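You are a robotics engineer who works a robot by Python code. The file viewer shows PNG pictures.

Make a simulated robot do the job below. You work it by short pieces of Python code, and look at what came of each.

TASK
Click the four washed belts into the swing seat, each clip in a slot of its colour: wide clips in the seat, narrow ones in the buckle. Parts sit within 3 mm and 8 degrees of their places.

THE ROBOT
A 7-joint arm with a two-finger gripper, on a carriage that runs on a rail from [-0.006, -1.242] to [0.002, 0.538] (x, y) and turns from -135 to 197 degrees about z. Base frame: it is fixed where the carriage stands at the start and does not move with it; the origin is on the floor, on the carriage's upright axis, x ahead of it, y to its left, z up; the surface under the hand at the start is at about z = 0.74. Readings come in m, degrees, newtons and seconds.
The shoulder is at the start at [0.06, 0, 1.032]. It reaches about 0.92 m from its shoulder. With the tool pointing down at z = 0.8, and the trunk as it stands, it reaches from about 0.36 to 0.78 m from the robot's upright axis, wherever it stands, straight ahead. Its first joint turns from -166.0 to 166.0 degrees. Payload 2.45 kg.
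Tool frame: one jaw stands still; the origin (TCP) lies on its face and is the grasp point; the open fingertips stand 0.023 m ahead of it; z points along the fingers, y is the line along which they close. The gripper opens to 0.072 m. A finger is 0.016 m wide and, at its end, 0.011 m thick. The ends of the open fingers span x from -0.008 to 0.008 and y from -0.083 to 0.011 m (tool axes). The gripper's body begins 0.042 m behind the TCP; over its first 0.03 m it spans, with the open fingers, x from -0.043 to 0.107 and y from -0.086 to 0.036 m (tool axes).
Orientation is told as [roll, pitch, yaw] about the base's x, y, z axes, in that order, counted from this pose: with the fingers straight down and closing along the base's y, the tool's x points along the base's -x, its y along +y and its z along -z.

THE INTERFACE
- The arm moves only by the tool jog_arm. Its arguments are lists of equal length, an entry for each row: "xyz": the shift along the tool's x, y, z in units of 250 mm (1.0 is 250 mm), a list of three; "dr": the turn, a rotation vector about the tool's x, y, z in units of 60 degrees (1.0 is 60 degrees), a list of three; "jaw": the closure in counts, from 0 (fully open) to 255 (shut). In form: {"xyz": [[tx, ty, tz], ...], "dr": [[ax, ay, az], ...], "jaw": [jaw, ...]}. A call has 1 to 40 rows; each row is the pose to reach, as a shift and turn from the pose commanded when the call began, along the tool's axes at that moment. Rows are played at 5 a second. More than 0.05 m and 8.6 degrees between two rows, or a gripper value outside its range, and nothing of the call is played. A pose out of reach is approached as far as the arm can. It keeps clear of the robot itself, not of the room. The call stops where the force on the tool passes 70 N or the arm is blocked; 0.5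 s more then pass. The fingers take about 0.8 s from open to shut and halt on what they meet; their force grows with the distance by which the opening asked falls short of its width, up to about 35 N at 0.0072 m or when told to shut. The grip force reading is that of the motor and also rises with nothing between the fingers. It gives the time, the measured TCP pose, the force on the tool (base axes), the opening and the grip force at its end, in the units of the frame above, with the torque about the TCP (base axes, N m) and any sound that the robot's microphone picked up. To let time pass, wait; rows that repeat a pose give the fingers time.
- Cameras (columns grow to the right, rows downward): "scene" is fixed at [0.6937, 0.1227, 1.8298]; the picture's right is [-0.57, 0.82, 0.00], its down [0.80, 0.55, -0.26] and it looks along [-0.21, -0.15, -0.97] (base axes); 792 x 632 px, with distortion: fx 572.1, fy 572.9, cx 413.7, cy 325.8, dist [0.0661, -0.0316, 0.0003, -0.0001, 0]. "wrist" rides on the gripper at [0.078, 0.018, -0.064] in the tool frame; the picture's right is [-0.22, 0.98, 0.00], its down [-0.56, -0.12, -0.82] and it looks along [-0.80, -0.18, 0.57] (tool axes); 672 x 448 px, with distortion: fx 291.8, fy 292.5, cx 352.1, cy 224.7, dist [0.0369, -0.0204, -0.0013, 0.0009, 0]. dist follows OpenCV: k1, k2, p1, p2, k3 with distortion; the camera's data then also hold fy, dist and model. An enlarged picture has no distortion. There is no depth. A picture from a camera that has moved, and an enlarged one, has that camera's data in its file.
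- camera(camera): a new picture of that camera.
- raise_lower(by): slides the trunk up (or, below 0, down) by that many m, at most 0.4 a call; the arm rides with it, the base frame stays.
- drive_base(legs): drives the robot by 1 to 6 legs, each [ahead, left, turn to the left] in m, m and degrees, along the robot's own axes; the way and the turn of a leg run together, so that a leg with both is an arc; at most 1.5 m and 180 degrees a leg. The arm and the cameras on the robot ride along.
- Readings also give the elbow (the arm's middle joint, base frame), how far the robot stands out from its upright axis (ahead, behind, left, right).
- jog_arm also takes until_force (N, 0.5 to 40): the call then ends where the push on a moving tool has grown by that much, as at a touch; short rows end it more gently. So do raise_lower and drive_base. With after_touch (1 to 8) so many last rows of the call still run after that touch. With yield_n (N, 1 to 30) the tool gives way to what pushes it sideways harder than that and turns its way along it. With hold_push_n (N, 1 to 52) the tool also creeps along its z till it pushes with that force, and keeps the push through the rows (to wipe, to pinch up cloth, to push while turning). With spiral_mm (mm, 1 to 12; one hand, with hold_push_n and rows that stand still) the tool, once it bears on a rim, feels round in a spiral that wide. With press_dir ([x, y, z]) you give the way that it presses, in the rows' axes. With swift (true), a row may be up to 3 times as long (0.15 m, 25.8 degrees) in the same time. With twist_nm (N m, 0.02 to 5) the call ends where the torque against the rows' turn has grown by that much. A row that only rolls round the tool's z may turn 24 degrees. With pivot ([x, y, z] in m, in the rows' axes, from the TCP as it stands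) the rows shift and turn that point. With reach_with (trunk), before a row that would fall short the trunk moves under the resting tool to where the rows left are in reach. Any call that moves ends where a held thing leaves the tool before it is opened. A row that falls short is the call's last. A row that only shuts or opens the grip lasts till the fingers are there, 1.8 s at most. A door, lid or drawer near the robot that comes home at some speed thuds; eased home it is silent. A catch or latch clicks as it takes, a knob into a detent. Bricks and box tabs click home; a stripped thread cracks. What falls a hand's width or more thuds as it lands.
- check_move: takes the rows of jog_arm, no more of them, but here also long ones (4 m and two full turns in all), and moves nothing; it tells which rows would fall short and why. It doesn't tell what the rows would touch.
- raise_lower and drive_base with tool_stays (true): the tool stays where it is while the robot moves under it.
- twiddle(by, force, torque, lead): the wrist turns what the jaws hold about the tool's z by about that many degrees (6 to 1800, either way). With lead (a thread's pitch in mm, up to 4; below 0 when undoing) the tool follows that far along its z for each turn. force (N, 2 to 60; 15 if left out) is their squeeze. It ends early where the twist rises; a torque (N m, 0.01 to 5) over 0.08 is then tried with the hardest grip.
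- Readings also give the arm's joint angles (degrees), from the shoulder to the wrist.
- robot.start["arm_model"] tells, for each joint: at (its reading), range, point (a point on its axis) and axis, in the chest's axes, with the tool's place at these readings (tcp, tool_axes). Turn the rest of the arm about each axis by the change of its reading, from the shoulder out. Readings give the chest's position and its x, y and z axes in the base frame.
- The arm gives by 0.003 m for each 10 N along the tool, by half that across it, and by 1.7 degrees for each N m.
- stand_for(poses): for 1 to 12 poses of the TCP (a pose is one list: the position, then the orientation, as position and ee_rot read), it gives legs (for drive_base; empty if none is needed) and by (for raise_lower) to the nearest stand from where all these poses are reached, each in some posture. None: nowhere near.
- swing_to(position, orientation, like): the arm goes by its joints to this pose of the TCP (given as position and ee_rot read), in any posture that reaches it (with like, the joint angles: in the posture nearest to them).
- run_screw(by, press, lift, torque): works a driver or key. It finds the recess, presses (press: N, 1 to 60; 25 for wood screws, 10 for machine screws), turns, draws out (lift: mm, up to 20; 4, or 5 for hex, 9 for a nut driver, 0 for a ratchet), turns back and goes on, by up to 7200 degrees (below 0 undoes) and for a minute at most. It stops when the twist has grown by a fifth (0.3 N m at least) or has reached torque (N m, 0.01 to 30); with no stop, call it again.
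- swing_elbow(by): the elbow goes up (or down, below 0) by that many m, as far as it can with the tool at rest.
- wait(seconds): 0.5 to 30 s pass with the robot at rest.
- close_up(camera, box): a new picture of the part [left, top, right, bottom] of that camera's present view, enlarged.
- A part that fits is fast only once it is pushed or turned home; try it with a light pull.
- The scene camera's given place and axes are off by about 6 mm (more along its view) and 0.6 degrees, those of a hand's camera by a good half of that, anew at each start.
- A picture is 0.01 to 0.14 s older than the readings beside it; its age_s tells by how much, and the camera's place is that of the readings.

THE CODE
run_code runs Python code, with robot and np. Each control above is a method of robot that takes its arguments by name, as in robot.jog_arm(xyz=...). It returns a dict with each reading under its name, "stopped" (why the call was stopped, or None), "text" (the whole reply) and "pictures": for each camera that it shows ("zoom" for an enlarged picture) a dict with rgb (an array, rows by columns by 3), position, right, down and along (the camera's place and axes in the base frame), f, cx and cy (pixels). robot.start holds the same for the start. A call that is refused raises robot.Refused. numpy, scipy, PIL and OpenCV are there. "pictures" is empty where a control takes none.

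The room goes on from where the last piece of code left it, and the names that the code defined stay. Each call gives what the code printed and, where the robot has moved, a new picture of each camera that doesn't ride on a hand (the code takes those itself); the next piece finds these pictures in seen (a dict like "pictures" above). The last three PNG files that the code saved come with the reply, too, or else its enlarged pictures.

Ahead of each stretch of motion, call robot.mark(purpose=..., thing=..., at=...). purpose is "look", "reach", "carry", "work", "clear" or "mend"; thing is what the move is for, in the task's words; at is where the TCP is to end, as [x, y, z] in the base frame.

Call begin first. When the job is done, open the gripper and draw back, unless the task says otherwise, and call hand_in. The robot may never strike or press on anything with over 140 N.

Request:
begin()

```text
The code runs in /workdir/runs/start0.
time_s: 0.0
position: [0.3189, -0.3201, 1.1276]
ee_rot: [0.0, 0.0, 0.0]
ft_force: [-0.1, 0.2, -1.3]
moment: [-0.01, -0.01, 0.05]
finger_gap: 0.0723
finger_force: 0.1
joint angles: [69.0, 10.2, 20.5, 107.9, -24.6, 73.7, -67.5]
elbow: [0.1099, -0.0939, 1.4274]
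trunk travel left (down, up): [-0.515, 0.075]
robot x, y, heading: [-0.0032, 0.0011, 0.0]
stands out: [0.379, 0.228, 0.748, 1.453]
chest position: [0.0001, -0.0002, 1.032]
chest axes: [[1.0, 0.0, 0.0], [0.0, 1.0, 0.0], [0.0, 0.0, 1.0]]
at 0 s; pictures: scene
```

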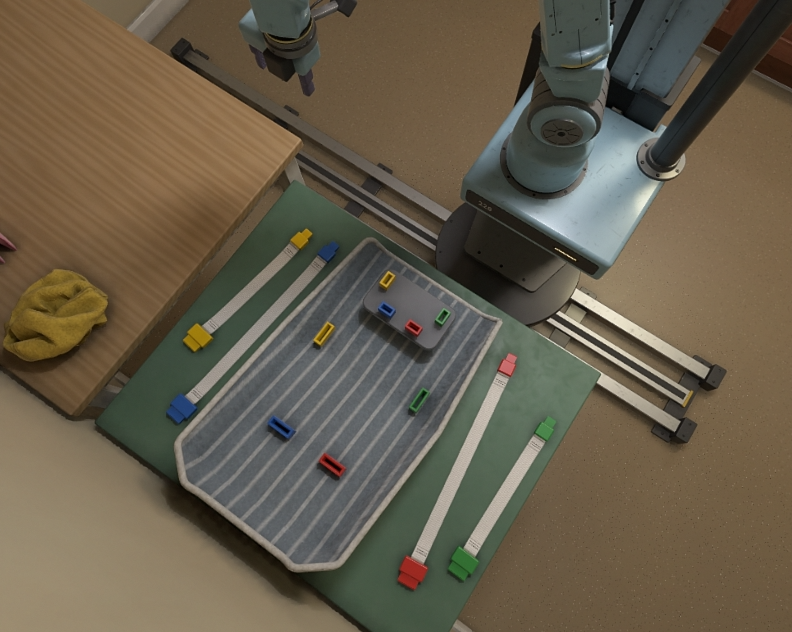

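```python
from PIL import Image
import cv2, json
s=robot.start
print({k:v for k,v in s.items() if k not in('pictures','text')})
for k,p in s['pictures'].items():
    print(k,{a:b for a,b in p.items() if a!='rgb'})
def save(p,n): Image.fromarray(np.asarray(p['rgb']).astype(np.uint8)).save(n)
r=robot.close_up(camera='scene',box=[330,240,500,375]); z1=r['pictures']['zoom']; save(z1,'a.png')
print({a:b for a,b in z1.items() if a!='rgb'}, z1['rgb'].shape)
r=robot.close_up(camera='scene',box=[370,500,510,612]); z2=r['pictures']['zoom']; save(z2,'b.png')
r=robot.camera(camera='wrist'); w=r['pictures']['wrist']; save(w,'c.png')
print({a:b for a,b in w.items() if a!='rgb'})
```

```text
{'stopped': None, 'time_s': 0.0, 'position': [0.3189, -0.3201, 1.1276], 'ee_rot': [0.0, 0.0, 0.0], 'ft_force': [-0.1, 0.2, -1.3], 'moment': [-0.01, -0.01, 0.05], 'finger_gap': 0.0723, 'finger_force': 0.1, 'joint angles': [69.0, 10.2, 20.5, 107.9, -24.6, 73.7, -67.5], 'elbow': [0.1099, -0.0939, 1.4274], 'trunk travel left (down, up)': [-0.515, 0.075], 'robot x, y, heading': [-0.0032, 0.0011, 0.0], 'stands out': [0.379, 0.228, 0.748, 1.453], 'chest position': [0.0001, -0.0002, 1.032], 'chest axes': [[1.0, 0.0, 0.0], [0.0, 1.0, 0.0], [0.0, 0.0, 1.0]], 'arm_model': {'at': [69.04, 10.19, 20.5, 107.93, -24.55, 73.69, -67.54], 'range': [[-164.0, 164.0], [-84.0, 118.0], [-147.0, 147.0], [2.0, 147.0], [-164.0, 164.0], [-164.0, 164.0], [-172.0, 172.0]], 'point': [[0.06, 0.0, -0.1684], [0.06, 0.0, 0.0], [0.0677, -0.0201, 0.1198], [0.1108, -0.0952, 0.3931], [0.1837, -0.1772, 0.3793], [0.3171, -0.3203, 0.2777], [0.3171, -0.3203, 0.2077]], 'axis': [[0.0, 0.0, -1.0], [0.9339, 0.3576, 0.0], [0.0633, -0.1652, 0.9842], [0.7515, 0.6569, 0.062], [0.6054, -0.6491, -0.4606], [0.8003, 0.3307, -0.5002], [0.0, -0.0001, -1.0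]], 'slides': [False, False, False, False, False, False, False], 'tcp': [0.3171, -0.3203, 0.0961], 'tool_axes': [[-1.0, 0.0001, 0.0], [0.0001, 1.0, -0.0001], [0.0, -0.0001, -1.0]]}}
scene {'position': array([0.6937, 0.1227, 1.8298]), 'right': array([-0.5659,  0.8245,  0.    ]), 'down': array([ 0.796 ,  0.5463, -0.2604]), 'along': array([-0.2147, -0.1474, -0.9655]), 'f': 572.1, 'cx': 413.7, 'cy': 325.8, 'fy': 572.9, 'dist': array([ 0.0661, -0.0316,  0.0003, -0.0001,  0.    ]), 'model': 'radial', 'age_s': 0.131}
wrist {'position': array([ 0.2383, -0.3025,  1.1928]), 'right': array([ 0.217 ,  0.9762, -0.0011]), 'down': array([ 0.5616, -0.1239,  0.8181]), 'along': array([ 0.7984, -0.1782, -0.5751]), 'f': 291.8, 'cx': 352.1, 'cy': 224.7, 'fy': 292.5, 'dist': array([ 0.0369, -0.0204, -0.0013,  0.0009,  0.    ]), 'model': 'radial', 'age_s': 0.117}
{'position': array([0.6937, 0.1227, 1.8298]), 'right': array([-0.5659,  0.8245,  0.    ]), 'down': array([ 0.796 ,  0.5463, -0.2604]), 'along': array([-0.2147, -0.1474, -0.9655]), 'f': 2669.3, 'cx': 390.0, 'cy': 401.1, 'age_s': 0.131} (632, 792, 3)
{'position': array([ 0.2383, -0.3025,  1.1928]), 'right': array([ 0.217 ,  0.9762, -0.0011]), 'down': array([ 0.5616, -0.1239,  0.8181]), 'along': array([ 0.7984, -0.1782, -0.5751]), 'f': 291.8, 'cx': 352.1, 'cy': 224.7, 'fy': 292.5, 'dist': array([ 0.0369, -0.0204, -0.0013,  0.0009,  0.    ]), 'model': 'radial', 'age_s': 0.117}
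at 0 s; pictures: a.png, b.png, c.png
```

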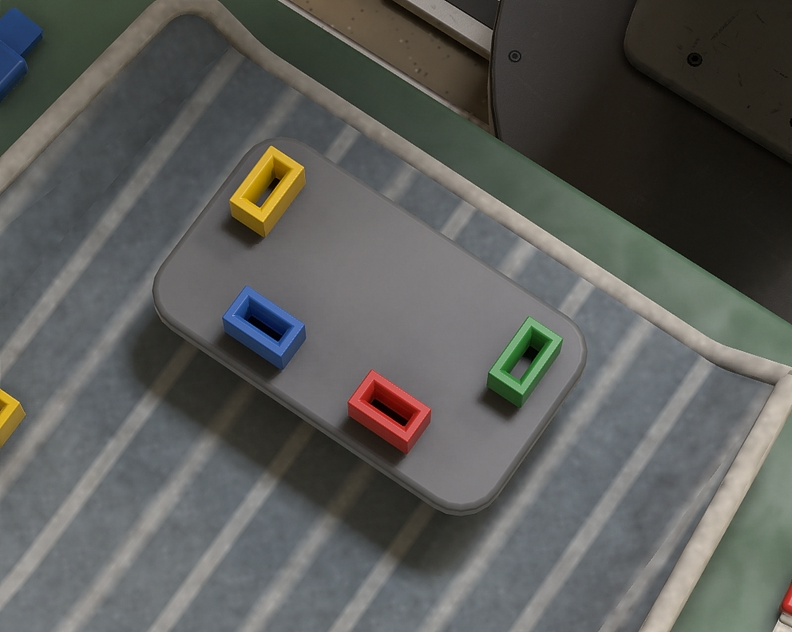

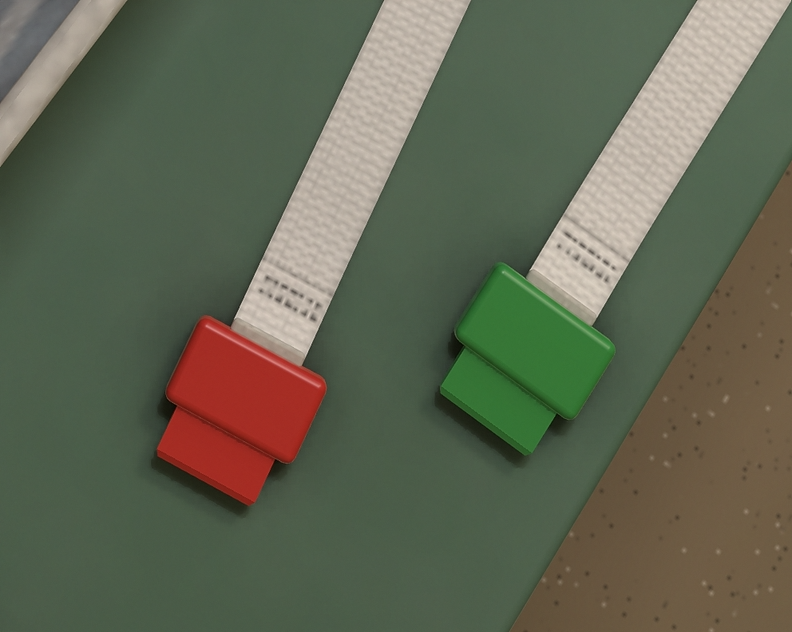

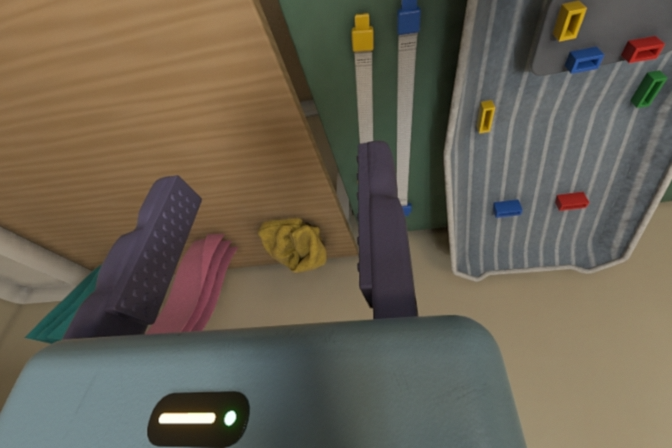

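```python
Z={}
def zoom(cam,box,name,fn=None):
    r=robot.close_up(camera=cam,box=box); p=r['pictures']['zoom']; Z[name]=p; save(p,fn or name+'.png'); return p
Z['buckle']=z1; Z['rg_wide']=z2; Z['w0']=w; Z['s0']=robot.start['pictures']['scene']
zoom('scene',[255,200,387,305],'yb_narrow')
zoom('scene',[125,315,265,427],'yb_wide')
zoom('scene',[460,345,592,450],'rg_narrow')
```

```text
at 0 s; pictures: yb_narrow.png, yb_wide.png, rg_narrow.png
```

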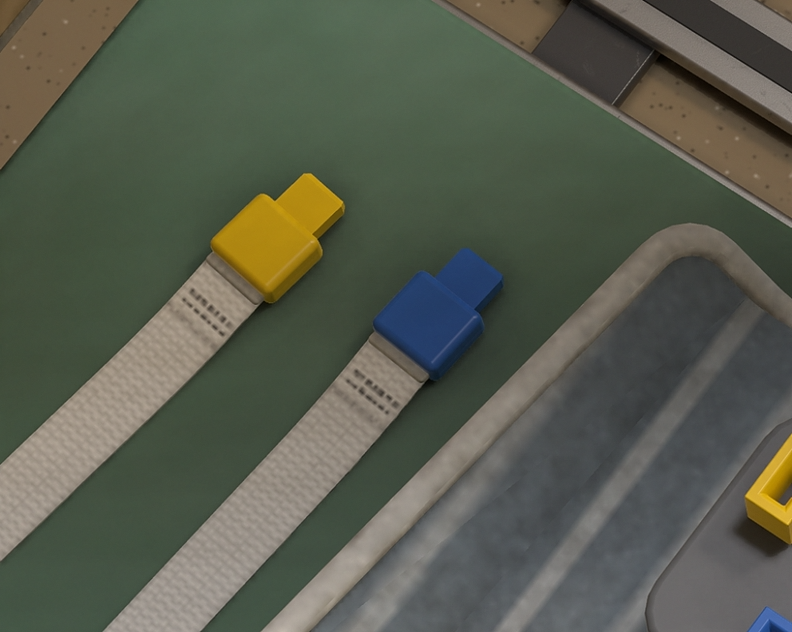

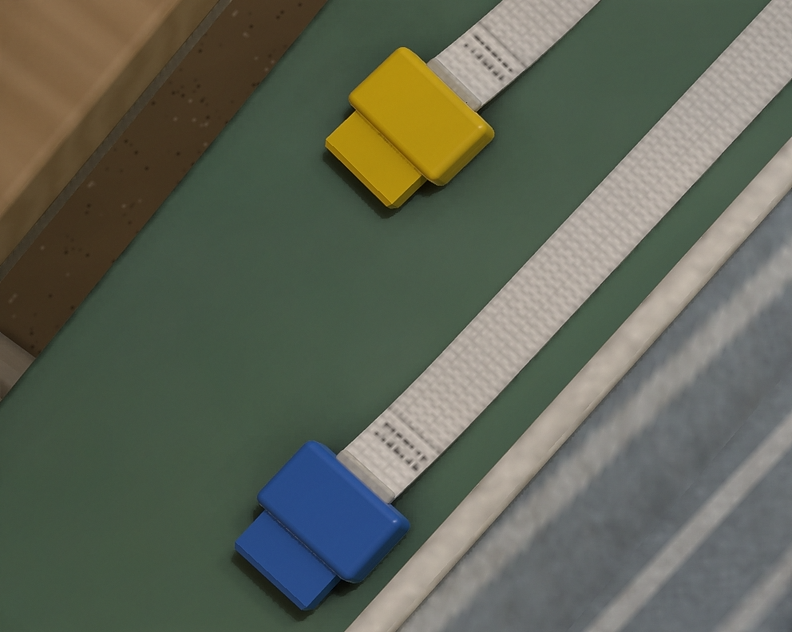

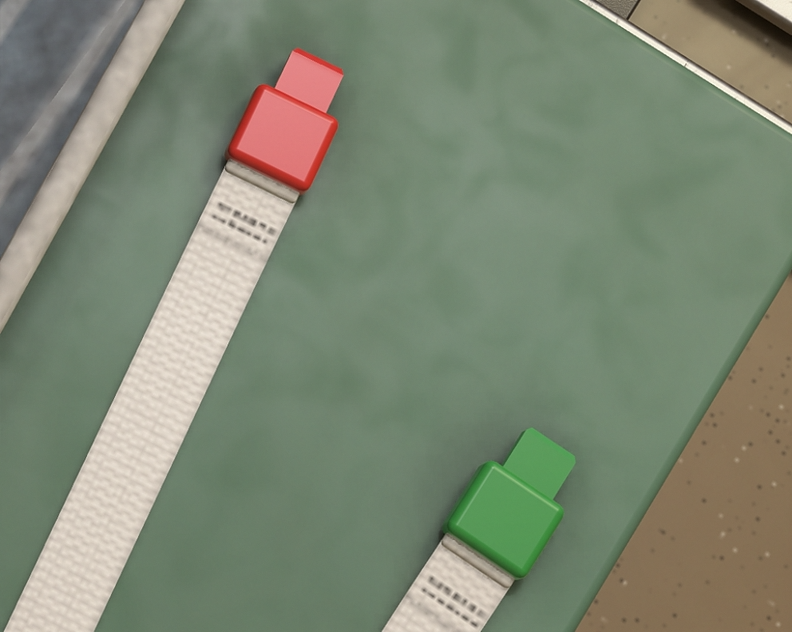

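```python
zoom('scene',[240,390,372,495],'br_seat')
zoom('scene',[305,315,437,420],'yg_seat')
zoom('wrist',[470,0,672,135],'w_buckle')
```

```text
at 0 s; pictures: br_seat.png, yg_seat.png, w_buckle.png
```

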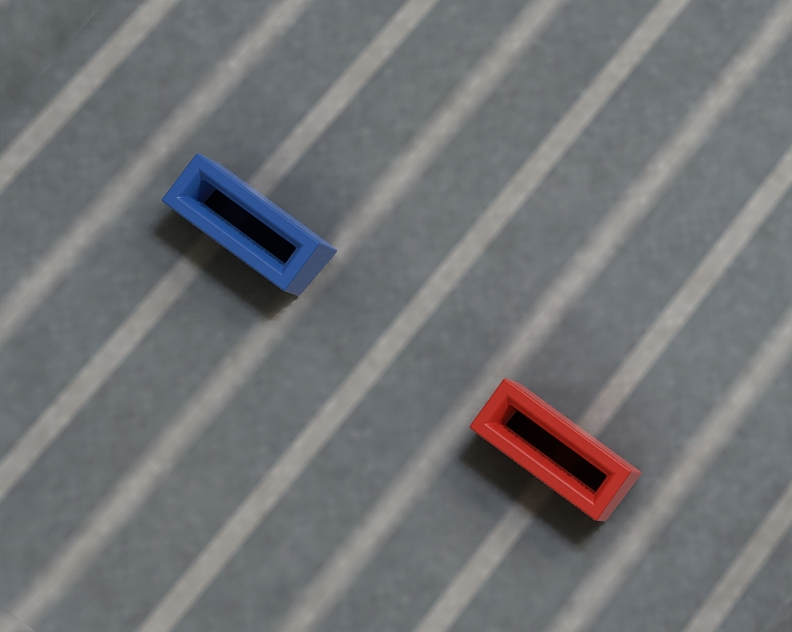

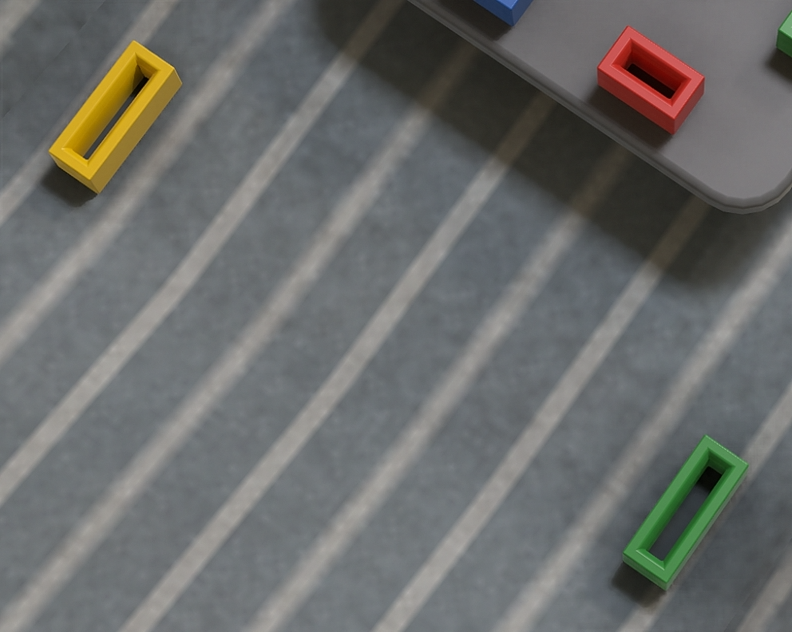

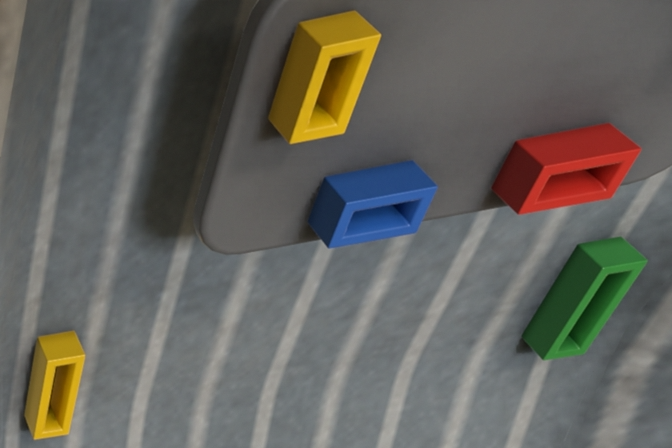

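```python
zoom('wrist',[330,0,442,75],'w_yb')
zoom('wrist',[485,165,597,240],'w_br')
zoom('wrist',[430,80,542,155],'w_y')
```

```text
at 0 s; pictures: w_yb.png, w_br.png, w_y.png
```

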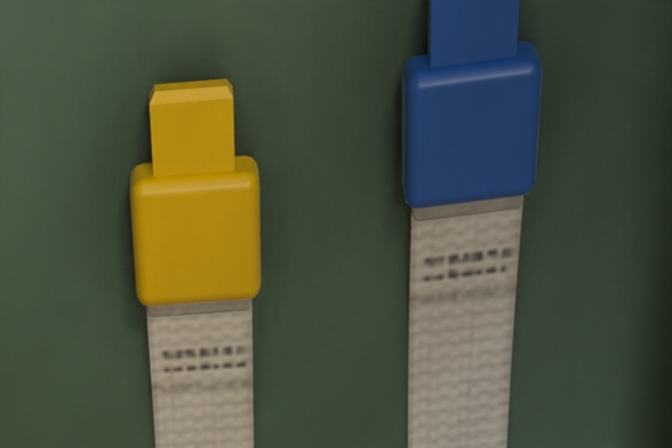

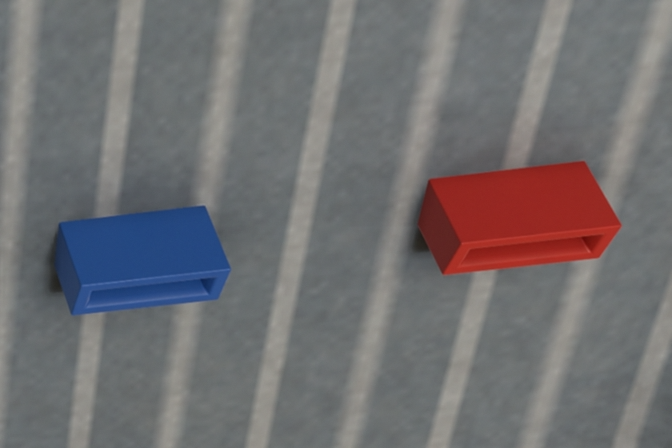

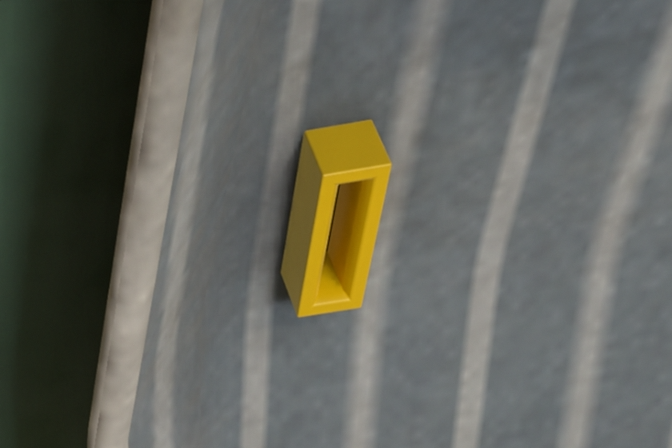

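```python
def ray(p,uv):
    uv=np.asarray(uv,float)
    fx=p['f']; fy=p.get('fy',fx)
    if 'dist' in p and p['dist'] is not None:
        K=np.array([[fx,0,p['cx']],[0,fy,p['cy']],[0,0,1]])
        n=cv2.undistortPoints(uv.reshape(1,1,2),K,np.asarray(p['dist'],float)).ravel()
    else: n=np.array([(uv[0]-p['cx'])/fx,(uv[1]-p['cy'])/fy])
    d=n[0]*np.asarray(p['right'])+n[1]*np.asarray(p['down'])+np.asarray(p['along'])
    return np.asarray(p['position'],float),d/np.linalg.norm(d)
def proj(p,X):
    X=np.atleast_2d(X)-np.asarray(p['position'])
    c=np.stack([X@p['right'],X@p['down'],X@p['along']],1)
    fx=p['f']; fy=p.get('fy',fx)
    K=np.array([[fx,0,p['cx']],[0,fy,p['cy']],[0,0,1]])
    d=np.asarray(p['dist'],float) if p.get('dist') is not None else np.zeros(5)
    return cv2.projectPoints(c,np.zeros(3),np.zeros(3),K,d)[0].reshape(-1,2)
def tri(*obs):
    A=np.zeros((3,3));b=np.zeros(3);R=[]
    for p,uv in obs:
        o,d=ray(p,uv);M=np.eye(3)-np.outer(d,d);A+=M;b+=M@o;R.append((o,M))
    X=np.linalg.solve(A,b)
    return X,[np.linalg.norm(M@(X-o)) for o,M in R]
def onz(p,uv,z):
    o,d=ray(p,uv);return o+d*(z-o[2])/d[2]
np.set_printoptions(precision=4,suppress=True,linewidth=150)
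corr={
'yB':('buckle',[(272,146),(304,167),(262,222),(230,200)],'w_buckle',[(322,45),(381,36),(344,133),(290,143)]),
'bB':('buckle',[(246,286),(303,324),(279,356),(222,319)],'w_buckle',[(347,204),(437,187),(416,232),(330,247)]),
'rB':('buckle',[(372,369),(431,406),(406,439),(348,403)],'w_buckle',[(544,166),(640,149),(611,197),(519,213)]),
'yS':('yg_seat',[(135,40),(174,67),(88,179),(49,152)],'w_y',[(323,175),(391,164),(361,307),(298,317)]),
'gS':('yg_seat',[(707,435),(748,463),(665,583),(623,555)],'w_buckle',[(605,268),(647,261),(585,353),(545,360)]),
'bS':('br_seat',[(197,153),(319,239),(285,289),(162,201)],'w_br',[(81,284),(231,268),(218,299),(72,315)]),
'rS':('br_seat',[(505,378),(633,468),(599,520),(470,427)],'w_br',[(462,243),(621,226),(600,258),(444,274)]),
}
for k,(a,A,b,B) in corr.items():
    P=[];E=[]
    for u,v in zip(A,B):
        X,e=tri((Z[a],u),(Z[b],v));P.append(X);E.append(e[0])
    P=np.array(P);print(k,'c',P.mean(0),'err',np.array(E))
    ey=(P[1]-P[0]+P[2]-P[3])/2; ex=(P[3]-P[0]+P[2]-P[1])/2
    n=np.cross(ex,ey);print('  ex',ex,np.linalg.norm(ex),'ey',ey,np.linalg.norm(ey),'n',n/np.linalg.norm(n))
print('yellow narrow')
for u,v in [((305,174),(155,91)),((343,203),(228,86)),((267,246),(197,240)),((428,323),(471,137)),((207,308),(204,358)),((372,389),(467,265))]:
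    print(tri((Z['yb_narrow'],u),(Z['w_yb'],v)))
```

```text
yB c [ 0.4243 -0.1126  0.8442] err [0.0068 0.0068 0.0067 0.0065]
  ex [ 0.0281 -0.0004  0.0002] 0.028134854939050793 ey [0.0003 0.0158 0.0013] 0.01582382382053062 n [-0.0076 -0.0851  0.9963]
bB c [ 0.4716 -0.0815  0.8452] err [0.0064 0.0067 0.0067 0.0065]
  ex [ 0.0159 -0.     -0.0004] 0.015901440251858762 ey [-0.0002  0.027   0.0013] 0.027061295875261678 n [ 0.0226 -0.0464  0.9987]
rB c [ 0.4713 -0.0226  0.847 ] err [0.0066 0.0064 0.0067 0.0067]
  ex [ 0.0161 -0.     -0.0002] 0.01610139236055595 ey [-0.0005  0.0267  0.0018] 0.02671532483040897 n [ 0.0131 -0.0668  0.9977]
yS c [ 0.5669 -0.1621  0.7926] err [0.0049 0.0053 0.0051 0.0047]
  ex [ 0.0443 -0.0005  0.0001] 0.04427353593325545 ey [-0.0001  0.0158  0.0009] 0.015784317305669853 n [-0.0035 -0.0599  0.9982]
gS c [0.5674 0.0559 0.7983] err [0.0063 0.0063 0.0064 0.0062]
  ex [ 0.0441 -0.0002 -0.0006] 0.044073783011266514 ey [-0.0002  0.015   0.0004] 0.015041337357967623 n [ 0.0129 -0.0241  0.9996]
bS c [ 0.7459 -0.1096  0.8509] err [0.0035 0.0038 0.0034 0.0032]
  ex [0.0164 0.0001 0.0002] 0.016375337220669837 ey [-0.0007  0.0436  0.0014] 0.043637976702624655 n [-0.0091 -0.0321  0.9994]
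rS c [ 0.7458 -0.0005  0.8529] err [0.004  0.0038 0.0037 0.004 ]
  ex [ 0.0162  0.0002 -0.0002] 0.016251916252242787 ey [-0.0004  0.0435  0.0011] 0.043563647878959694 n [ 0.0099 -0.0241  0.9997]
yellow narrow
(array([ 0.4027, -0.3393,  0.7357]), [np.float64(0.006443375669824185), np.float64(0.0064433756698242025)])
(array([ 0.4044, -0.3223,  0.737 ]), [np.float64(0.005636228408827742), np.float64(0.005636228408827757)])
(array([ 0.4328, -0.3343,  0.7384]), [np.float64(0.004669624788528041), np.float64(0.004669624788527881)])
(array([ 0.4243, -0.2703,  0.7424]), [np.float64(0.005572986635522646), np.float64(0.0055729866355225975)])
(array([ 0.4617, -0.3383,  0.7351]), [np.float64(0.005008126357793372), np.float64(0.005008126357793432)])
(array([ 0.4532, -0.2728,  0.7383]), [np.float64(0.0057253421943751865), np.float64(0.005725342194375198)])
at 0 s; pictures: none, as the robot has not moved
```

```python
zoom('scene',[230,0,370,112],'grip')
zoom('wrist',[340,130,580,290],'w_rim')
zoom('scene',[130,330,430,570],'s_rim')
for n,p,uv in [('yN','yb_narrow',(265,244)),('bN','yb_narrow',(427,321)),('yW','yb_wide',(420,115)),('bW','yb_wide',(332,511)),('rN','rg_narrow',(283,137)),('gN','rg_narrow',(506,518)),('rW','rg_wide',(246,390)),('gW','rg_wide',(535,341))]:
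    print(n,onz(Z[p],uv,0.745))
for uv in [(96,422),(296,181),(599,373),(452,630)]: print(onz(Z['s0'],uv,0.735))
```

```text
yN [ 0.4361 -0.337   0.745 ]
bN [ 0.4274 -0.2749  0.745 ]
yW [ 0.7028 -0.3737  0.745 ]
bW [ 0.824  -0.3102  0.745 ]
rN [0.4196 0.1519 0.745 ]
gN [0.4822 0.2725 0.745 ]
rW [0.8144 0.205  0.745 ]
gW [0.7519 0.2711 0.745 ]
[ 0.938  -0.4277  0.735 ]
[ 0.3301 -0.4285  0.735 ]
[0.3258 0.303  0.735 ]
[0.8566 0.3139 0.735 ]
at 0 s; pictures: grip.png, w_rim.png, s_rim.png
```

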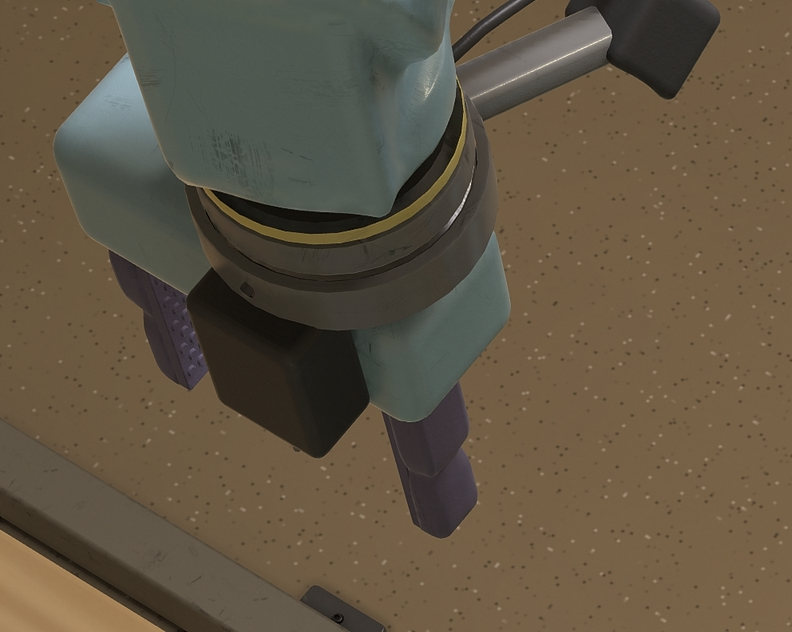

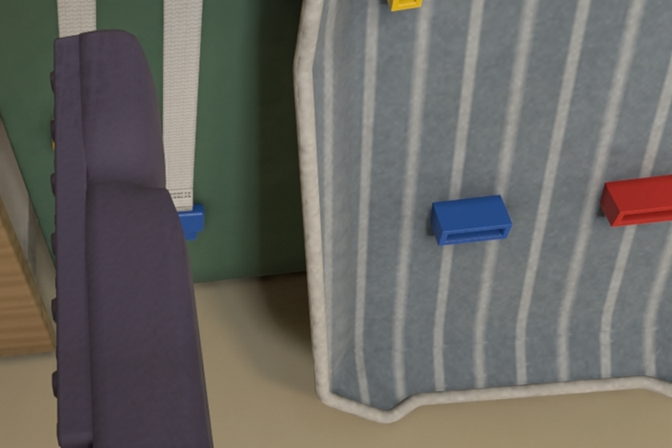

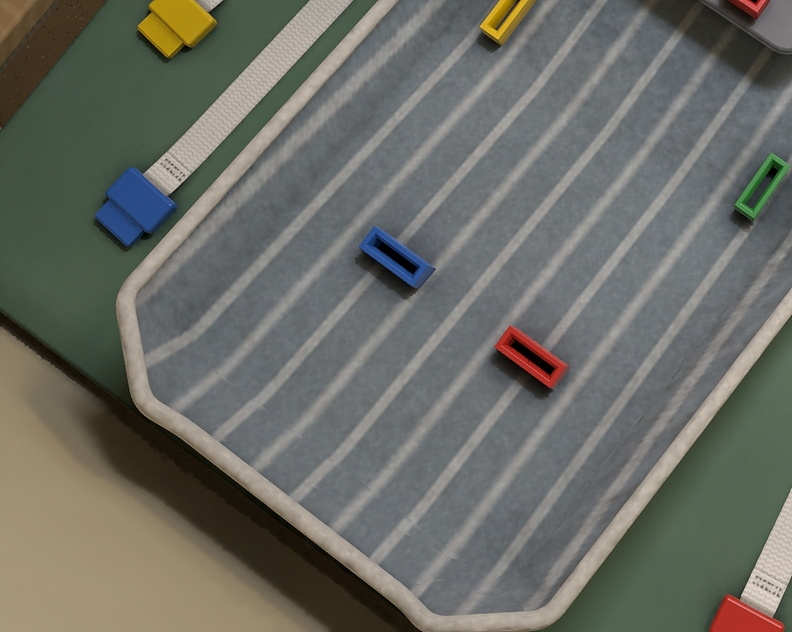

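```python
from scipy.spatial.transform import Rotation as Rot, Slerp
from scipy.optimize import least_squares
R0=np.diag([-1.,1,-1])
def rpy2R(e): return Rot.from_euler('xyz',e,degrees=True).as_matrix()@R0
def R2rpy(R): return Rot.from_matrix(R@R0.T).as_euler('xyz',degrees=True)
am=robot.start['arm_model']
AT=np.array(am['at']);PT=np.array(am['point']);AX=np.array(am['axis']);AX/=np.linalg.norm(AX,axis=1)[:,None];RNG=np.array(am['range'])
def fk(q,chest=np.array([0,0,1.032]),Rc=np.eye(3),full=False):
    R=np.eye(3);t=np.zeros(3);pts=[];axs=[]
    for i in range(7):
        pts.append(R@PT[i]+t);axs.append(R@AX[i])
        Ri=Rot.from_rotvec(AX[i]*np.radians(q[i]-AT[i])).as_matrix()
        t=t+R@(PT[i]-Ri@PT[i]);R=R@Ri
    p=chest+Rc@(R@np.array(am['tcp'])+t);Rt=Rc@R@R0
    if full: return p,Rt,chest+np.array(pts)@Rc.T,np.array(axs)@Rc.T
    return p,Rt
print(fk(AT)); print(fk(np.zeros(7),full=True))
p0=np.array(robot.start['position'])
tp=np.array([[0.008,0,0.023],[-0.008,0,0.023],[-0.008,0.011,0.023],[0.008,0.011,0.023],[-0.008,-0.072,0.023],[-0.008,-0.083,0.023],[-0.043,0,-0.042],[0.078,0.018,-0.064],[-0.02,0.02,-0.042],[0.02,0.02,-0.042],[-0.02,-0.086,-0.042]])
print(proj(Z['grip'],p0+tp@R0.T))
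# rim
for u,v in [((124,298),(322,398)),((140,405),(385,416)),((430,624),(655,382))]:
    print(tri((Z['s_rim'],u),(Z['w_rim'],v)))
# rim side: intersect wrist rays with scene plane of rim
sp=[(370,240),(330,279),(300,310),(262,352),(220,398),(178,443)]
for v in [(470,2),(460,60),(453,110),(447,152),(449,210),(454,270)]:
    best=None
    for a,b in zip(sp[:-1],sp[1:]):
        for t in np.linspace(0,1,30):
            u=np.array(a)*(1-t)+np.array(b)*t
            X,e=tri((Z['s0'],u),(Z['w0'],v))
            if best is None or e[0]<best[1]: best=(X,e[0])
    print(v,best)
```

```text
(array([ 0.3171, -0.3203,  1.1281]), array([[-1.,  0.,  0.],
       [ 0.,  1.,  0.],
       [ 0.,  0., -1.]]))
(array([0.06  , 0.    , 1.9436]), array([[ 1.    ,  0.0002,  0.    ],
       [-0.0002,  1.    , -0.    ],
       [-0.    ,  0.    ,  1.    ]]), array([[ 0.06  ,  0.    ,  0.8636],
       [ 0.06  ,  0.    ,  1.032 ],
       [ 0.06  ,  0.    ,  1.1537],
       [ 0.0983, -0.    ,  1.4378],
       [ 0.0599,  0.0001,  1.5416],
       [ 0.06  ,  0.    ,  1.762 ],
       [ 0.06  ,  0.    ,  1.832 ]]), array([[ 0.    ,  0.    , -1.    ],
       [ 0.0001,  1.    ,  0.    ],
       [ 0.    ,  0.    ,  1.    ],
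       [ 0.0001,  1.    ,  0.    ],
       [-0.0001, -0.    ,  1.    ],
       [ 0.0001,  0.8659,  0.5002],
       [ 0.    , -0.0001,  1.    ]]))
[[463.9543 452.3115]
 [426.4922 496.0975]
 [460.5704 516.8803]
 [497.9659 472.9261]
 [206.6276 362.0109]
 [173.517  341.8181]
 [287.1849 420.8254]
 [640.8348  35.4411]
 [413.6548 393.2919]
 [514.987  276.1438]
 [ 64.3452 182.1368]]
(array([ 0.8539, -0.2139,  0.9107]), [np.float64(0.0005920549924217807), np.float64(0.000592054992421695)])
(array([ 0.8942, -0.1643,  0.9133]), [np.float64(0.0017832758053674107), np.float64(0.001783275805367404)])
(array([0.8979, 0.0412, 0.9011]), [np.float64(0.0028136900959381357), np.float64(0.0028136900959379557)])
(470, 2) (array([ 0.3908, -0.2036,  0.8035]), np.float64(0.00015593841888484388))
(460, 60) (array([ 0.4508, -0.2108,  0.8071]), np.float64(0.0005899673658078774))
(453, 110) (array([ 0.5153, -0.2166,  0.8153]), np.float64(0.00028390949369118276))
(447, 152) (array([ 0.5875, -0.2223,  0.821 ]), np.float64(2.649789419961841e-06))
(449, 210) (array([ 0.7005, -0.2198,  0.8545]), np.float64(6.666704822979847e-05))
(454, 270) (array([ 0.8439, -0.2132,  0.9095]), np.float64(3.642485602930779e-05))
at 0 s; pictures: none, as the robot has not moved
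```

```python
def overlay(p,polys,fn,scale=1,col=(255,0,255),closed=True):
    im=np.ascontiguousarray(np.asarray(p['rgb']).astype(np.uint8))
    if scale!=1: im=cv2.resize(im,None,fx=scale,fy=scale,interpolation=cv2.INTER_CUBIC)
    else: im=im.copy()
    for P in polys:
        uv=(proj(p,np.array(P))+0.5)*scale-0.5
        if len(uv)==1: cv2.circle(im,tuple(np.round(uv[0]).astype(int)),3,col,1)
        else: cv2.polylines(im,[np.round(uv*16).astype(np.int32)],closed,col,1,cv2.LINE_AA,4)
    Image.fromarray(im).save(fn)
a=zoom('wrist',[320,130,432,205],'f_fix'); b=zoom('wrist',[120,165,232,240],'f_mov')
F1=np.array([[0.008,0,-0.03],[0.008,0,0.023],[-0.008,0,0.023],[-0.008,0.011,0.023],[0.008,0.011,0.023],[0.008,0,0.023]])
F2=np.array([[0.008,-0.072,-0.03],[0.008,-0.072,0.023],[-0.008,-0.072,0.023],[-0.008,-0.072,-0.03],[-0.008,-0.072,0.023],[-0.008,-0.083,0.023],[0.008,-0.083,0.023],[0.008,-0.072,0.023]])
def bright(p,g=0.6):
    q=dict(p);q['rgb']=(255*(np.asarray(p['rgb'])/255.)**g).astype(np.uint8);return q
overlay(bright(a),[p0+F1@R0.T],'f_fix.png',closed=False);overlay(bright(b),[p0+F2@R0.T],'f_mov.png',closed=False)
print(R0.T@(w['position']-p0), R0.T@w['right'],R0.T@w['down'],R0.T@w['along'])
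print({k:v for k,v in a.items() if k!='rgb'})
r=robot.camera(camera='wrist');print(r['text'], r.keys())
```

```text
[ 0.0806  0.0176 -0.0652] [-0.217   0.9762  0.0011] [-0.5616 -0.1239 -0.8181] [-0.7984 -0.1782  0.5751]
{'position': array([ 0.2383, -0.3025,  1.1928]), 'right': array([ 0.217 ,  0.9762, -0.0011]), 'down': array([ 0.5616, -0.1239,  0.8181]), 'along': array([ 0.7984, -0.1782, -0.5751]), 'f': 1754.4, 'cx': 193.1, 'cy': 565.3, 'age_s': 0.117}
taken dict_keys(['stopped', 'text', 'taken', 'pictures'])
at 0 s; pictures: f_fix.png, f_mov.png
```

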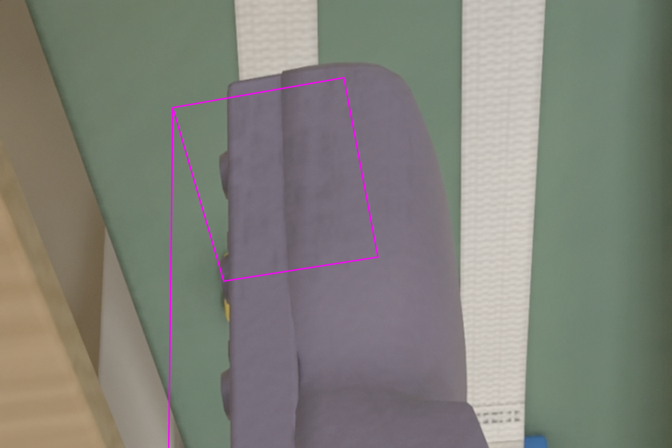

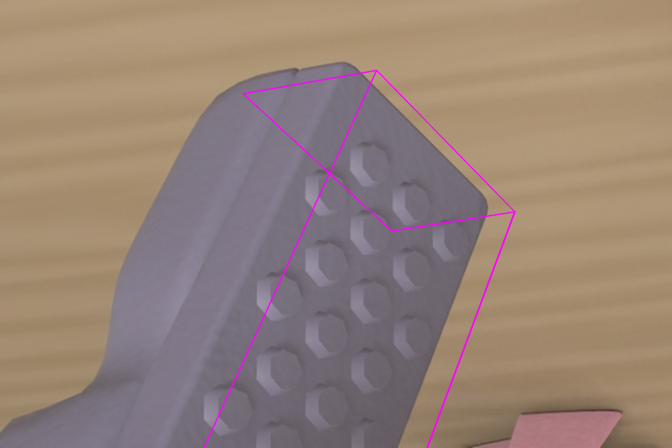

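```python
def unit(v): v=np.asarray(v,float);return v/np.linalg.norm(v)
def Ryt(yaw,tilt):
    # yaw about base z; tilt>0: fingers lean towards camera side (camera up, pick); tilt<0: camera down (insert)
    return Rot.from_euler('z',yaw,degrees=True).as_matrix()@Rot.from_euler('y',tilt,degrees=True).as_matrix()@R0
print(Ryt(0,45)[:,2],Ryt(0,45)[:,0],Ryt(90,-45)[:,2],Ryt(90,-45)[:,0])
def _rot(a,t):
    K=np.array([[0,-a[2],a[1]],[a[2],0,-a[0]],[-a[1],a[0],0]]);return np.eye(3)+np.sin(t)*K+(1-np.cos(t))*K@K
def fk(q,chest=np.array([0,0,1.032]),Rc=np.eye(3),full=False):
    R=np.eye(3);t=np.zeros(3);pts=[];axs=[]
    for i in range(7):
        pts.append(R@PT[i]+t);axs.append(R@AX[i])
        Ri=_rot(AX[i],np.radians(q[i]-AT[i]))
        t=t+R@(PT[i]-Ri@PT[i]);R=R@Ri
    p=chest+Rc@(R@np.array(am['tcp'])+t);Rt=Rc@R@R0
    if full: return p,Rt,chest+np.array(pts)@Rc.T,np.array(axs)@Rc.T
    return p,Rt
def ik(p,R,q,chest,it=60,lim=True):
    q=np.array(q,float)
    for _ in range(it):
        pp,RR,P,A=fk(q,chest,full=True)
        e=np.r_[p-pp,0.3*Rot.from_matrix(R@RR.T).as_rotvec()]
        if np.linalg.norm(e)<2e-4: break
        J=np.vstack([np.cross(A,pp-P).T,0.3*A.T])
        dq=J.T@np.linalg.solve(J@J.T+1e-4*np.eye(6),e)
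        if lim:
            bad=((q<=RNG[:,0])&(dq<0))|((q>=RNG[:,1])&(dq>0))
            if bad.any(): J[:,bad]=0;dq=J.T@np.linalg.solve(J@J.T+1e-4*np.eye(6),e)
        dq=np.degrees(dq);dq*=min(1,20/np.abs(dq).max());q+=dq
        if lim:q=np.clip(q,RNG[:,0],RNG[:,1])
    return q,np.linalg.norm(e)
keys={'yWp':((0.703,-0.374,0.74),172,45),'yWi':((0.567,-0.162,0.81),90,-45),'yNp':((0.45,-0.33,0.74),20,45),'yNi':((0.424,-0.113,0.86),90,-45),
'bWp':((0.824,-0.31,0.74),175,45),'bWi':((0.746,-0.11,0.865),0,-45),'bNp':((0.57,-0.31,0.74),15,45),'bNi':((0.4715,-0.082,0.86),180,-45),'bNiA':((0.4715,-0.082,0.86),0,-45),
'gWp':((0.752,0.271,0.74),180,45),'gWi':((0.567,0.056,0.81),-90,-45),'gNp':((0.49,0.26,0.74),-30,45),'gNi':((0.424,0.007,0.86),-90,-45),
'rWp':((0.814,0.205,0.74),187,45),'rWi':((0.746,0,0.865),0,-45),'rNp':((0.57,0.2,0.74),-15,45),'rNi':((0.4715,-0.023,0.86),180,-45)}
rng=np.random.default_rng(0)
for k,(p,yaw,tl) in keys.items():
    R=Ryt(yaw,tl);p=np.array(p)-R@np.array([0,-0.018,0.013]);S=[]
    for q5 in(-150,-60,0,60,150):
      for q6 in(-60,60):
        for q7 in(-120,120):
            q,e=ik(p,R,[-np.degrees(np.arctan2(p[1],p[0])),60,0,80,q5,q6,q7],np.array([0,0,1.032]))
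            if e<1e-3 and abs(q[2])<45 and q[1]>0 and not any(np.abs(q-s).max()<50 for s in S):S.append(q)
    print(k);[print('    ',np.round(s)) for s in S]
```

```text
[-0.7071  0.     -0.7071] [-0.7071  0.      0.7071] [ 0.      0.7071 -0.7071] [-0.     -0.7071 -0.7071]
yWp
     [  51.   77.   28.   69. -103.   -3. -119.]
     [  52.   78.   32.   69. -164.   -1.  -62.]
     [ 53.  78.  33.  69. -40.   1. 172.]
     [  53.   78.   33.   69.  -57.    1. -172.]
     [ 52.  78.  31.  69.  24.   1. 110.]
     [46. 75. 18. 69. 88. 10. 51.]
     [ 53.  78.  32.  69. 158.  -1. -25.]
     [ 20.  78. -32.  69. 103.  46.  58.]
yWi
     [  49.   64.   28.   88. -146.  -67.   67.]
     [  54.   66.   37.   88.  -12.   65. -142.]
     [ 18.  62. -22.  88.  30.  92. 172.]
yNp
     [   9.   73.  -30.   83. -164.  -70.  154.]
     [ 49.  75.  36.  83. -97. 105. -38.]
     [  36.   69.   14.   83.  159.  -87. -169.]
     [ 20.  69. -12.  83. -44.  74. -51.]
yNi
     [  60.   48.   32.  122. -147.  -50.   53.]
     [ 14.  47. -28. 122. -99. -83.  25.]
     [  68.   53.   42.  122.   -4.   48. -141.]
     [ 30.  44.  -8. 122.  30.  69. 172.]
bWp
     [  25.   86.   -7.   37. -114.  -26.  -59.]
     [ 36.  89.  33.  37. -23.  20. 148.]
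     [ 27.  86.   1.  37.  41.  24. 113.]
     [ 37.  90.  39.  37. 156. -21. -15.]
bWi
     [  30.   57.   33.   94. -140.   19.  105.]
     [ -9.  56. -30.  94. -49. -32.  74.]
     [ 21.  54.  17.  94.  18. -12. -28.]
     [ 36.  61.  42.  94.  60. -25. -79.]
     [  -1.   53.  -16.   94.  123.   23. -134.]
bNp
     [  11.   86.  -33.   45. -140. -108.  172.]
     [ 30.  84.  23.  45. -87. 119. -61.]
     [  35.   88.   42.   45.  164. -130. -149.]
     [ 10.  87. -37.  45. -25. 108. -79.]
bNi
     [ -14.   61.  -40.   94. -132.  -97.   -4.]
     [ 23.  55.  19.  93. -49.  97. 157.]
bNiA
gWp
     [  -5.   78.   38.   75. -135.   48.  -82.]
     [ -39.   75.  -27.   75. -164.    6.   21.]
     [ -40.   75.  -29.   75.    5.   -6. -141.]
     [ -7.  76.  32.  75.  71. -44. 125.]
     [-48.  81. -44.  75. -56. -13. -63.]
     [-36.  73. -21.  75.  47.  -8. 172.]
     [-46.  80. -42.  75. 122.  11. 105.]
gWi
     [-34.  61. -21.  92. -47.  60. 119.]
     [-19.  59.   3.  92. 148. -73. -11.]
gNp
     [ -12.   71.   13.   79. -136.  -75. -125.]
     [-39.  75. -32.  79.  31. 103. -22.]
     [ -0.  76.  36.  79. -22.  72.  32.]
gNi
     [-42.  46. -28. 125. -51.  42. 136.]
     [  0.  46.  27. 125. -92.  79. 152.]
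     [-18.  42.   3. 125. 136. -61.   3.]
rWp
     [  -4.   78.   24.   64. -120.   23.  -85.]
     [ -20.   76.   -9.   64. -164.    4.   -4.]
     [ -23.   76.  -15.   64.  -28.   -5. -131.]
     [-15.  75.   1.  64.  59.  -9. 131.]
     [-30.  79. -31.  64. -61. -14. -80.]
     [-29.  79. -29.  64. 114.  12.  90.]
rWi
     [  14.   54.   25.   96. -140.   24.  116.]
     [-23.  57. -34.  96. -42. -26.  76.]
     [  1.  52.   5.  96.  21. -15. -14.]
     [ 24.  59.  41.  96.  62. -34. -67.]
     [ -17.   54.  -23.   96.  135.   20. -132.]
rNp
     [ -10.   80.   14.   52. -138. -105. -118.]
     [ -1.  85.  38.  52. -47. 106.   7.]
     [-27.  83. -30.  52.   7. 120. -31.]
rNi
     [ -20.   59.  -39.   95. -129.  -98.    1.]
     [  14.   53.   15.   95. -164.  -94.   36.]
     [ 16.  54.  18.  95. -43.  95. 161.]
at 0 s; pictures: none, as the robot has not moved
```

```python
from scipy.interpolate import PchipInterpolator
S={'r':robot.start,'jaw':0}
def cur():
    r=S['r'];return np.array(r['position']),rpy2R(r['ee_rot'])
def show(r):
    print({k:r[k] for k in('stopped','time_s','position','ee_rot','ft_force','moment','finger_gap','finger_force','joint angles','chest position') if k in r})
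    ex={k:v for k,v in r.items() if k not in('stopped','time_s','position','ee_rot','ft_force','moment','finger_gap','finger_force','joint angles','chest position','text','pictures','elbow','trunk travel left (down, up)','robot x, y, heading','stands out','chest axes')}
    if ex: print(ex)
def jawfor(g): return int(round(255*(1-g/0.072)))
def path(W,G=np.zeros(3),dmax=0.035,amax=7.5,ease=True):
    # W: list of (point xyz, yaw, tilt) for tool point G
    A=np.array([np.r_[w[0],w[1],w[2]] for w in W],float)
    d=[max(np.linalg.norm(b[:3]-a[:3])/dmax,np.hypot(b[3]-a[3],b[4]-a[4])/amax,1e-3) for a,b in zip(A[:-1],A[1:])]
    u=np.r_[0,np.cumsum(d)];f=PchipInterpolator(u,A);U=np.linspace(0,u[-1],400)
    def pose(v): R=Ryt(v[3],v[4]);return v[:3]-R@G,R
    Ps=[pose(v) for v in f(U)]
    c=np.r_[0,np.cumsum([max(np.linalg.norm(b[0]-a[0])/dmax,np.degrees(Rot.from_matrix(b[1]@a[1].T).magnitude())/amax,1e-9) for a,b in zip(Ps[:-1],Ps[1:])])]
    n=int(np.ceil(c[-1]+(1.8 if ease else 0)));v=np.ones(n)
    if ease and n>=4: v[0]=v[-1]=0.35;v[1]=v[-2]=0.75
    s=np.cumsum(v)/v.sum()*c[-1]
    return [pose(f(np.interp(x,c,U))) for x in s]
def rows(Ps,frm=None):
    p,R=frm or cur()
    return [list(R.T@(a-p)/0.25) for a,b in Ps],[list(np.degrees(Rot.from_matrix(R.T@b).as_rotvec())/60) for a,b in Ps]
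def check(Ps,frm=None):
    x,d=rows(Ps,frm);r=robot.check_move(xyz=x,dr=d,jaw=[S['jaw']]*len(x));print(r['text']);return r
def go(Ps,jaw=None,quiet=False,**kw):
    x,d=rows(Ps)
    if jaw is None: j=[S['jaw']]*len(x)
    elif np.isscalar(jaw): j=[int(jaw)]*len(x)
    else: j=[int(a) for a in jaw]
    r=robot.jog_arm(xyz=x,dr=d,jaw=j,**kw);S['r']=r;S['jaw']=j[-1]
    if not quiet: show(r)
    return r
def Gpt(w,al,h=0.005):
    a=np.radians(al);return np.array([-0.008+h*np.sin(a),-w/2,0.023-h*np.cos(a)])
G=Gpt(0.05,52)
g0=p0+R0@G
W=[(g0,0,0),((0.53,-0.37,0.96),85,15),((0.695,-0.373,0.80),172,52)]
Ps=path(W,G);print(len(Ps));r=check(Ps);print(r.keys())
# continuation: pick, then insertion from inside or outside
for yaw in(270,90):
    P2=path([W[-1],((0.703,-0.374,0.74),172,52)],G)[-1:]+path([((0.703,-0.374,0.74),172,52),((0.66,-0.35,0.88),172+(yaw-172)*0.15,35),((0.567,-0.162,0.88),yaw,-38)],G)
    print(yaw);check(Ps[::2]+P2)
```

```text
26
every row is in reach
dict_keys(['stopped', 'text', 'every row is in reach', 'pictures'])
270
would fall short: row 19, 20, 21, 22, 23, 24, 25, 26, 27, 28, 29, 30, 31, 32, 33, 34, 35, 36 (row 19: joint 7 at its end (1 is at the shoulder); short by 0.015 m and 165.0 degrees; another posture of the arm reaches the last pose; with reach_with the robot looks for a place from which the rows are in reach)
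90
every row is in reach
at 0 s; pictures: scene
```

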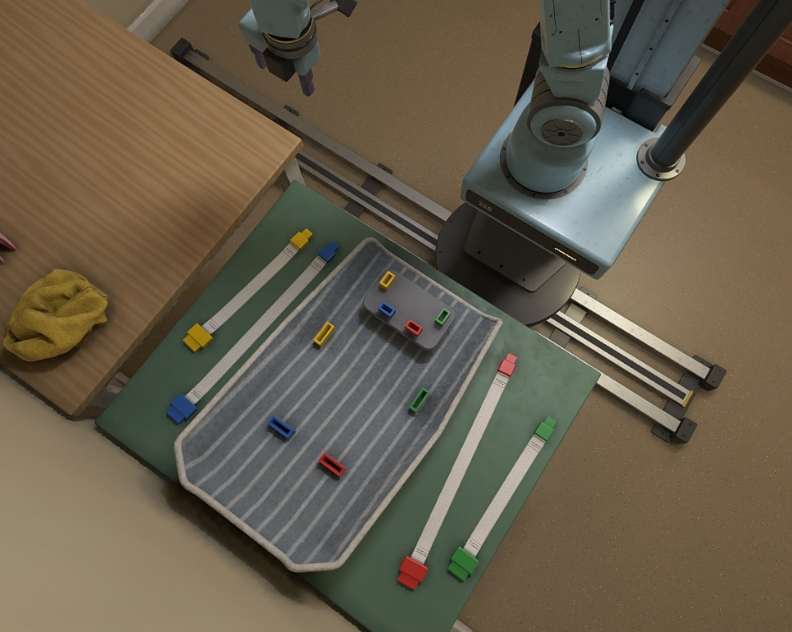

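```python
def sparse(W,G,k=3):
    P=path(W,G,ease=False);return P[k-1::k]+([P[-1]] if len(P)%k else [])
W=[(g0,0,0),((0.53,-0.36,0.96),-90,15),((0.695,-0.373,0.80),-188,52)]
A=sparse(W,G,4)+sparse([W[-1],((0.703,-0.374,0.74),-188,52)],G)
B=sparse([((0.703,-0.374,0.74),-188,52),((0.70,-0.35,0.90),-170,20),((0.567,-0.162,0.86),-90,-38),((0.567,-0.162,0.81),-90,-38)],G,4)
print(len(A),len(B));check(A+B)
for yw in(0,45,80):
    C=sparse([((0.567,-0.162,0.81),-90,-38),((0.56,-0.2,0.92),-70,-20),((0.53,-0.35,0.74),yw,45)],G,4)
    D=sparse([((0.53,-0.35,0.74),yw,45),((0.48,-0.25,0.9),(yw-90)/2,0),((0.424,-0.113,0.86),-90,-45)],G,4)
    print(yw,len(C),len(D));check(A+B+C+D)
```

```text
8 6
would fall short: row 7, 9 (row 7: the arm is stretched; short by 0.029 m and 257.0 degrees; another posture of the arm reaches the last pose; with reach_with the robot looks for a place from which the rows are in reach)
0 5 5
would fall short: row 7, 9 (row 7: the arm is stretched; short by 0.029 m and 257.0 degrees; another posture of the arm reaches the last pose; with reach_with the robot looks for a place from which the rows are in reach)
45 6 6
would fall short: row 7, 9 (row 7: the arm is stretched; short by 0.029 m and 257.0 degrees; another posture of the arm reaches the last pose; with reach_with the robot looks for a place from which the rows are in reach)
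80 7 7
would fall short: row 7, 9 (row 7: the arm is stretched; short by 0.029 m and 257.0 degrees; another posture of the arm reaches the last pose; with reach_with the robot looks for a place from which the rows are in reach)
at 0 s; pictures: scene
```

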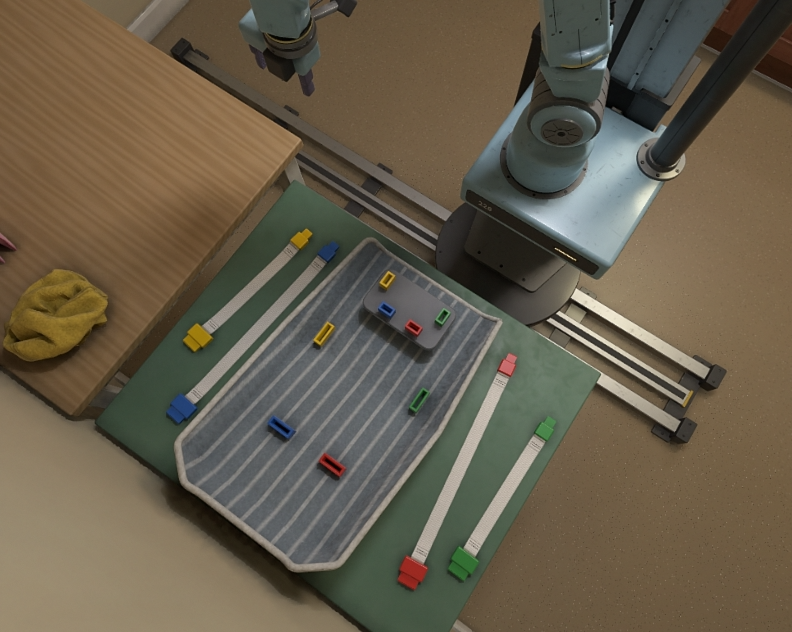

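```python
def rows(Ps,frm=None):
    p,R=frm or cur();X=[];D=[];prev=np.zeros(3)
    for a,b in Ps:
        v=np.degrees(Rot.from_matrix(R.T@b).as_rotvec());n=np.linalg.norm(v)
        if n>1e-6:
            v2=v*(1-360/n)
            if np.linalg.norm(v2-prev)<np.linalg.norm(v-prev): v=v2
        prev=v;X.append([float(c) for c in R.T@(a-p)/0.25]);D.append([float(c) for c in v/60])
    return X,D
check(A+B+C+D)
```

```text
every row is in reach
at 0 s; pictures: scene
```

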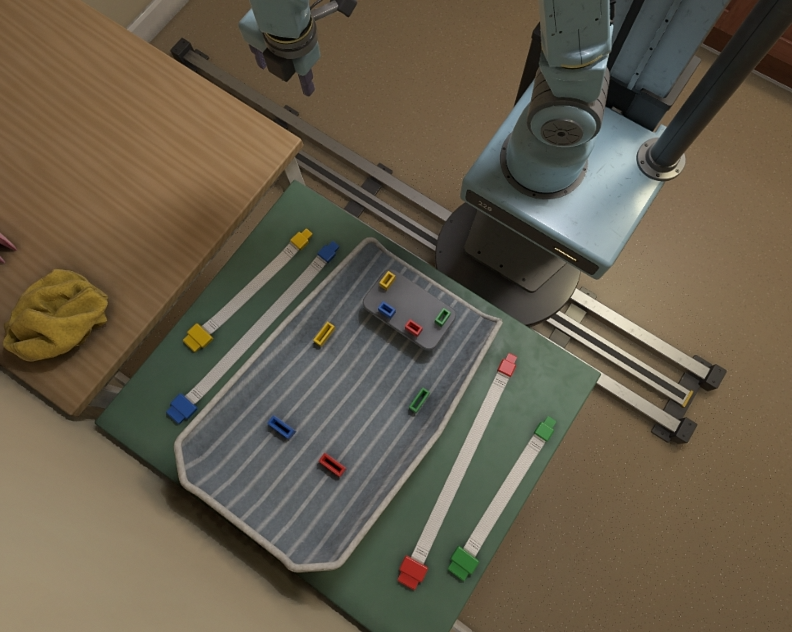

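```python
AL=50;G=Gpt(0.05,AL);g0=p0+R0@G
robot.mark(purpose='reach',thing='wide clip of the yellow belt',at=[0.69,-0.395,0.755])
Ps=path([(g0,0,0),((0.64,-0.36,0.92),-172,46)],G)
r=go(Ps,jaw=np.linspace(0,jawfor(0.058),len(Ps)))
V={}
def snap(n):
    p=robot.camera(camera='wrist')['pictures']['wrist'];p['tcp']=cur();Z[n]=p;save(p,n+'.png')
    pp,R=cur();print('cam in tool',R.T@(p['position']-pp),R.T@p['along']);return p
snap('w1')
print(fk(r['joint angles'],np.array(r['chest position']))[0],Ps[-1][0],R2rpy(Ps[-1][1]))
```

```text
{'stopped': None, 'time_s': 5.7, 'position': [0.6307, -0.3866, 0.9372], 'ee_rot': [0.0, 46.0, -172.1], 'ft_force': [0.5, 0.4, -0.1], 'moment': [0.0, -0.03, 0.03], 'finger_gap': 0.057, 'finger_force': 0.1, 'joint angles': [46.3, 50.7, 6.3, 83.3, 56.9, 37.5, 64.7], 'chest position': [0.0001, -0.0003, 1.0318]}
{"joints allow a turn about the tool's z of": [120.0, -330.0]}
cam in tool [ 0.0778  0.0164 -0.0651] [-0.7995 -0.179   0.5734]
[ 0.6301 -0.3871  0.9372] [ 0.6323 -0.3863  0.9367] [   0.   46. -172.]
at 6 s; pictures: scene, w1.png
```

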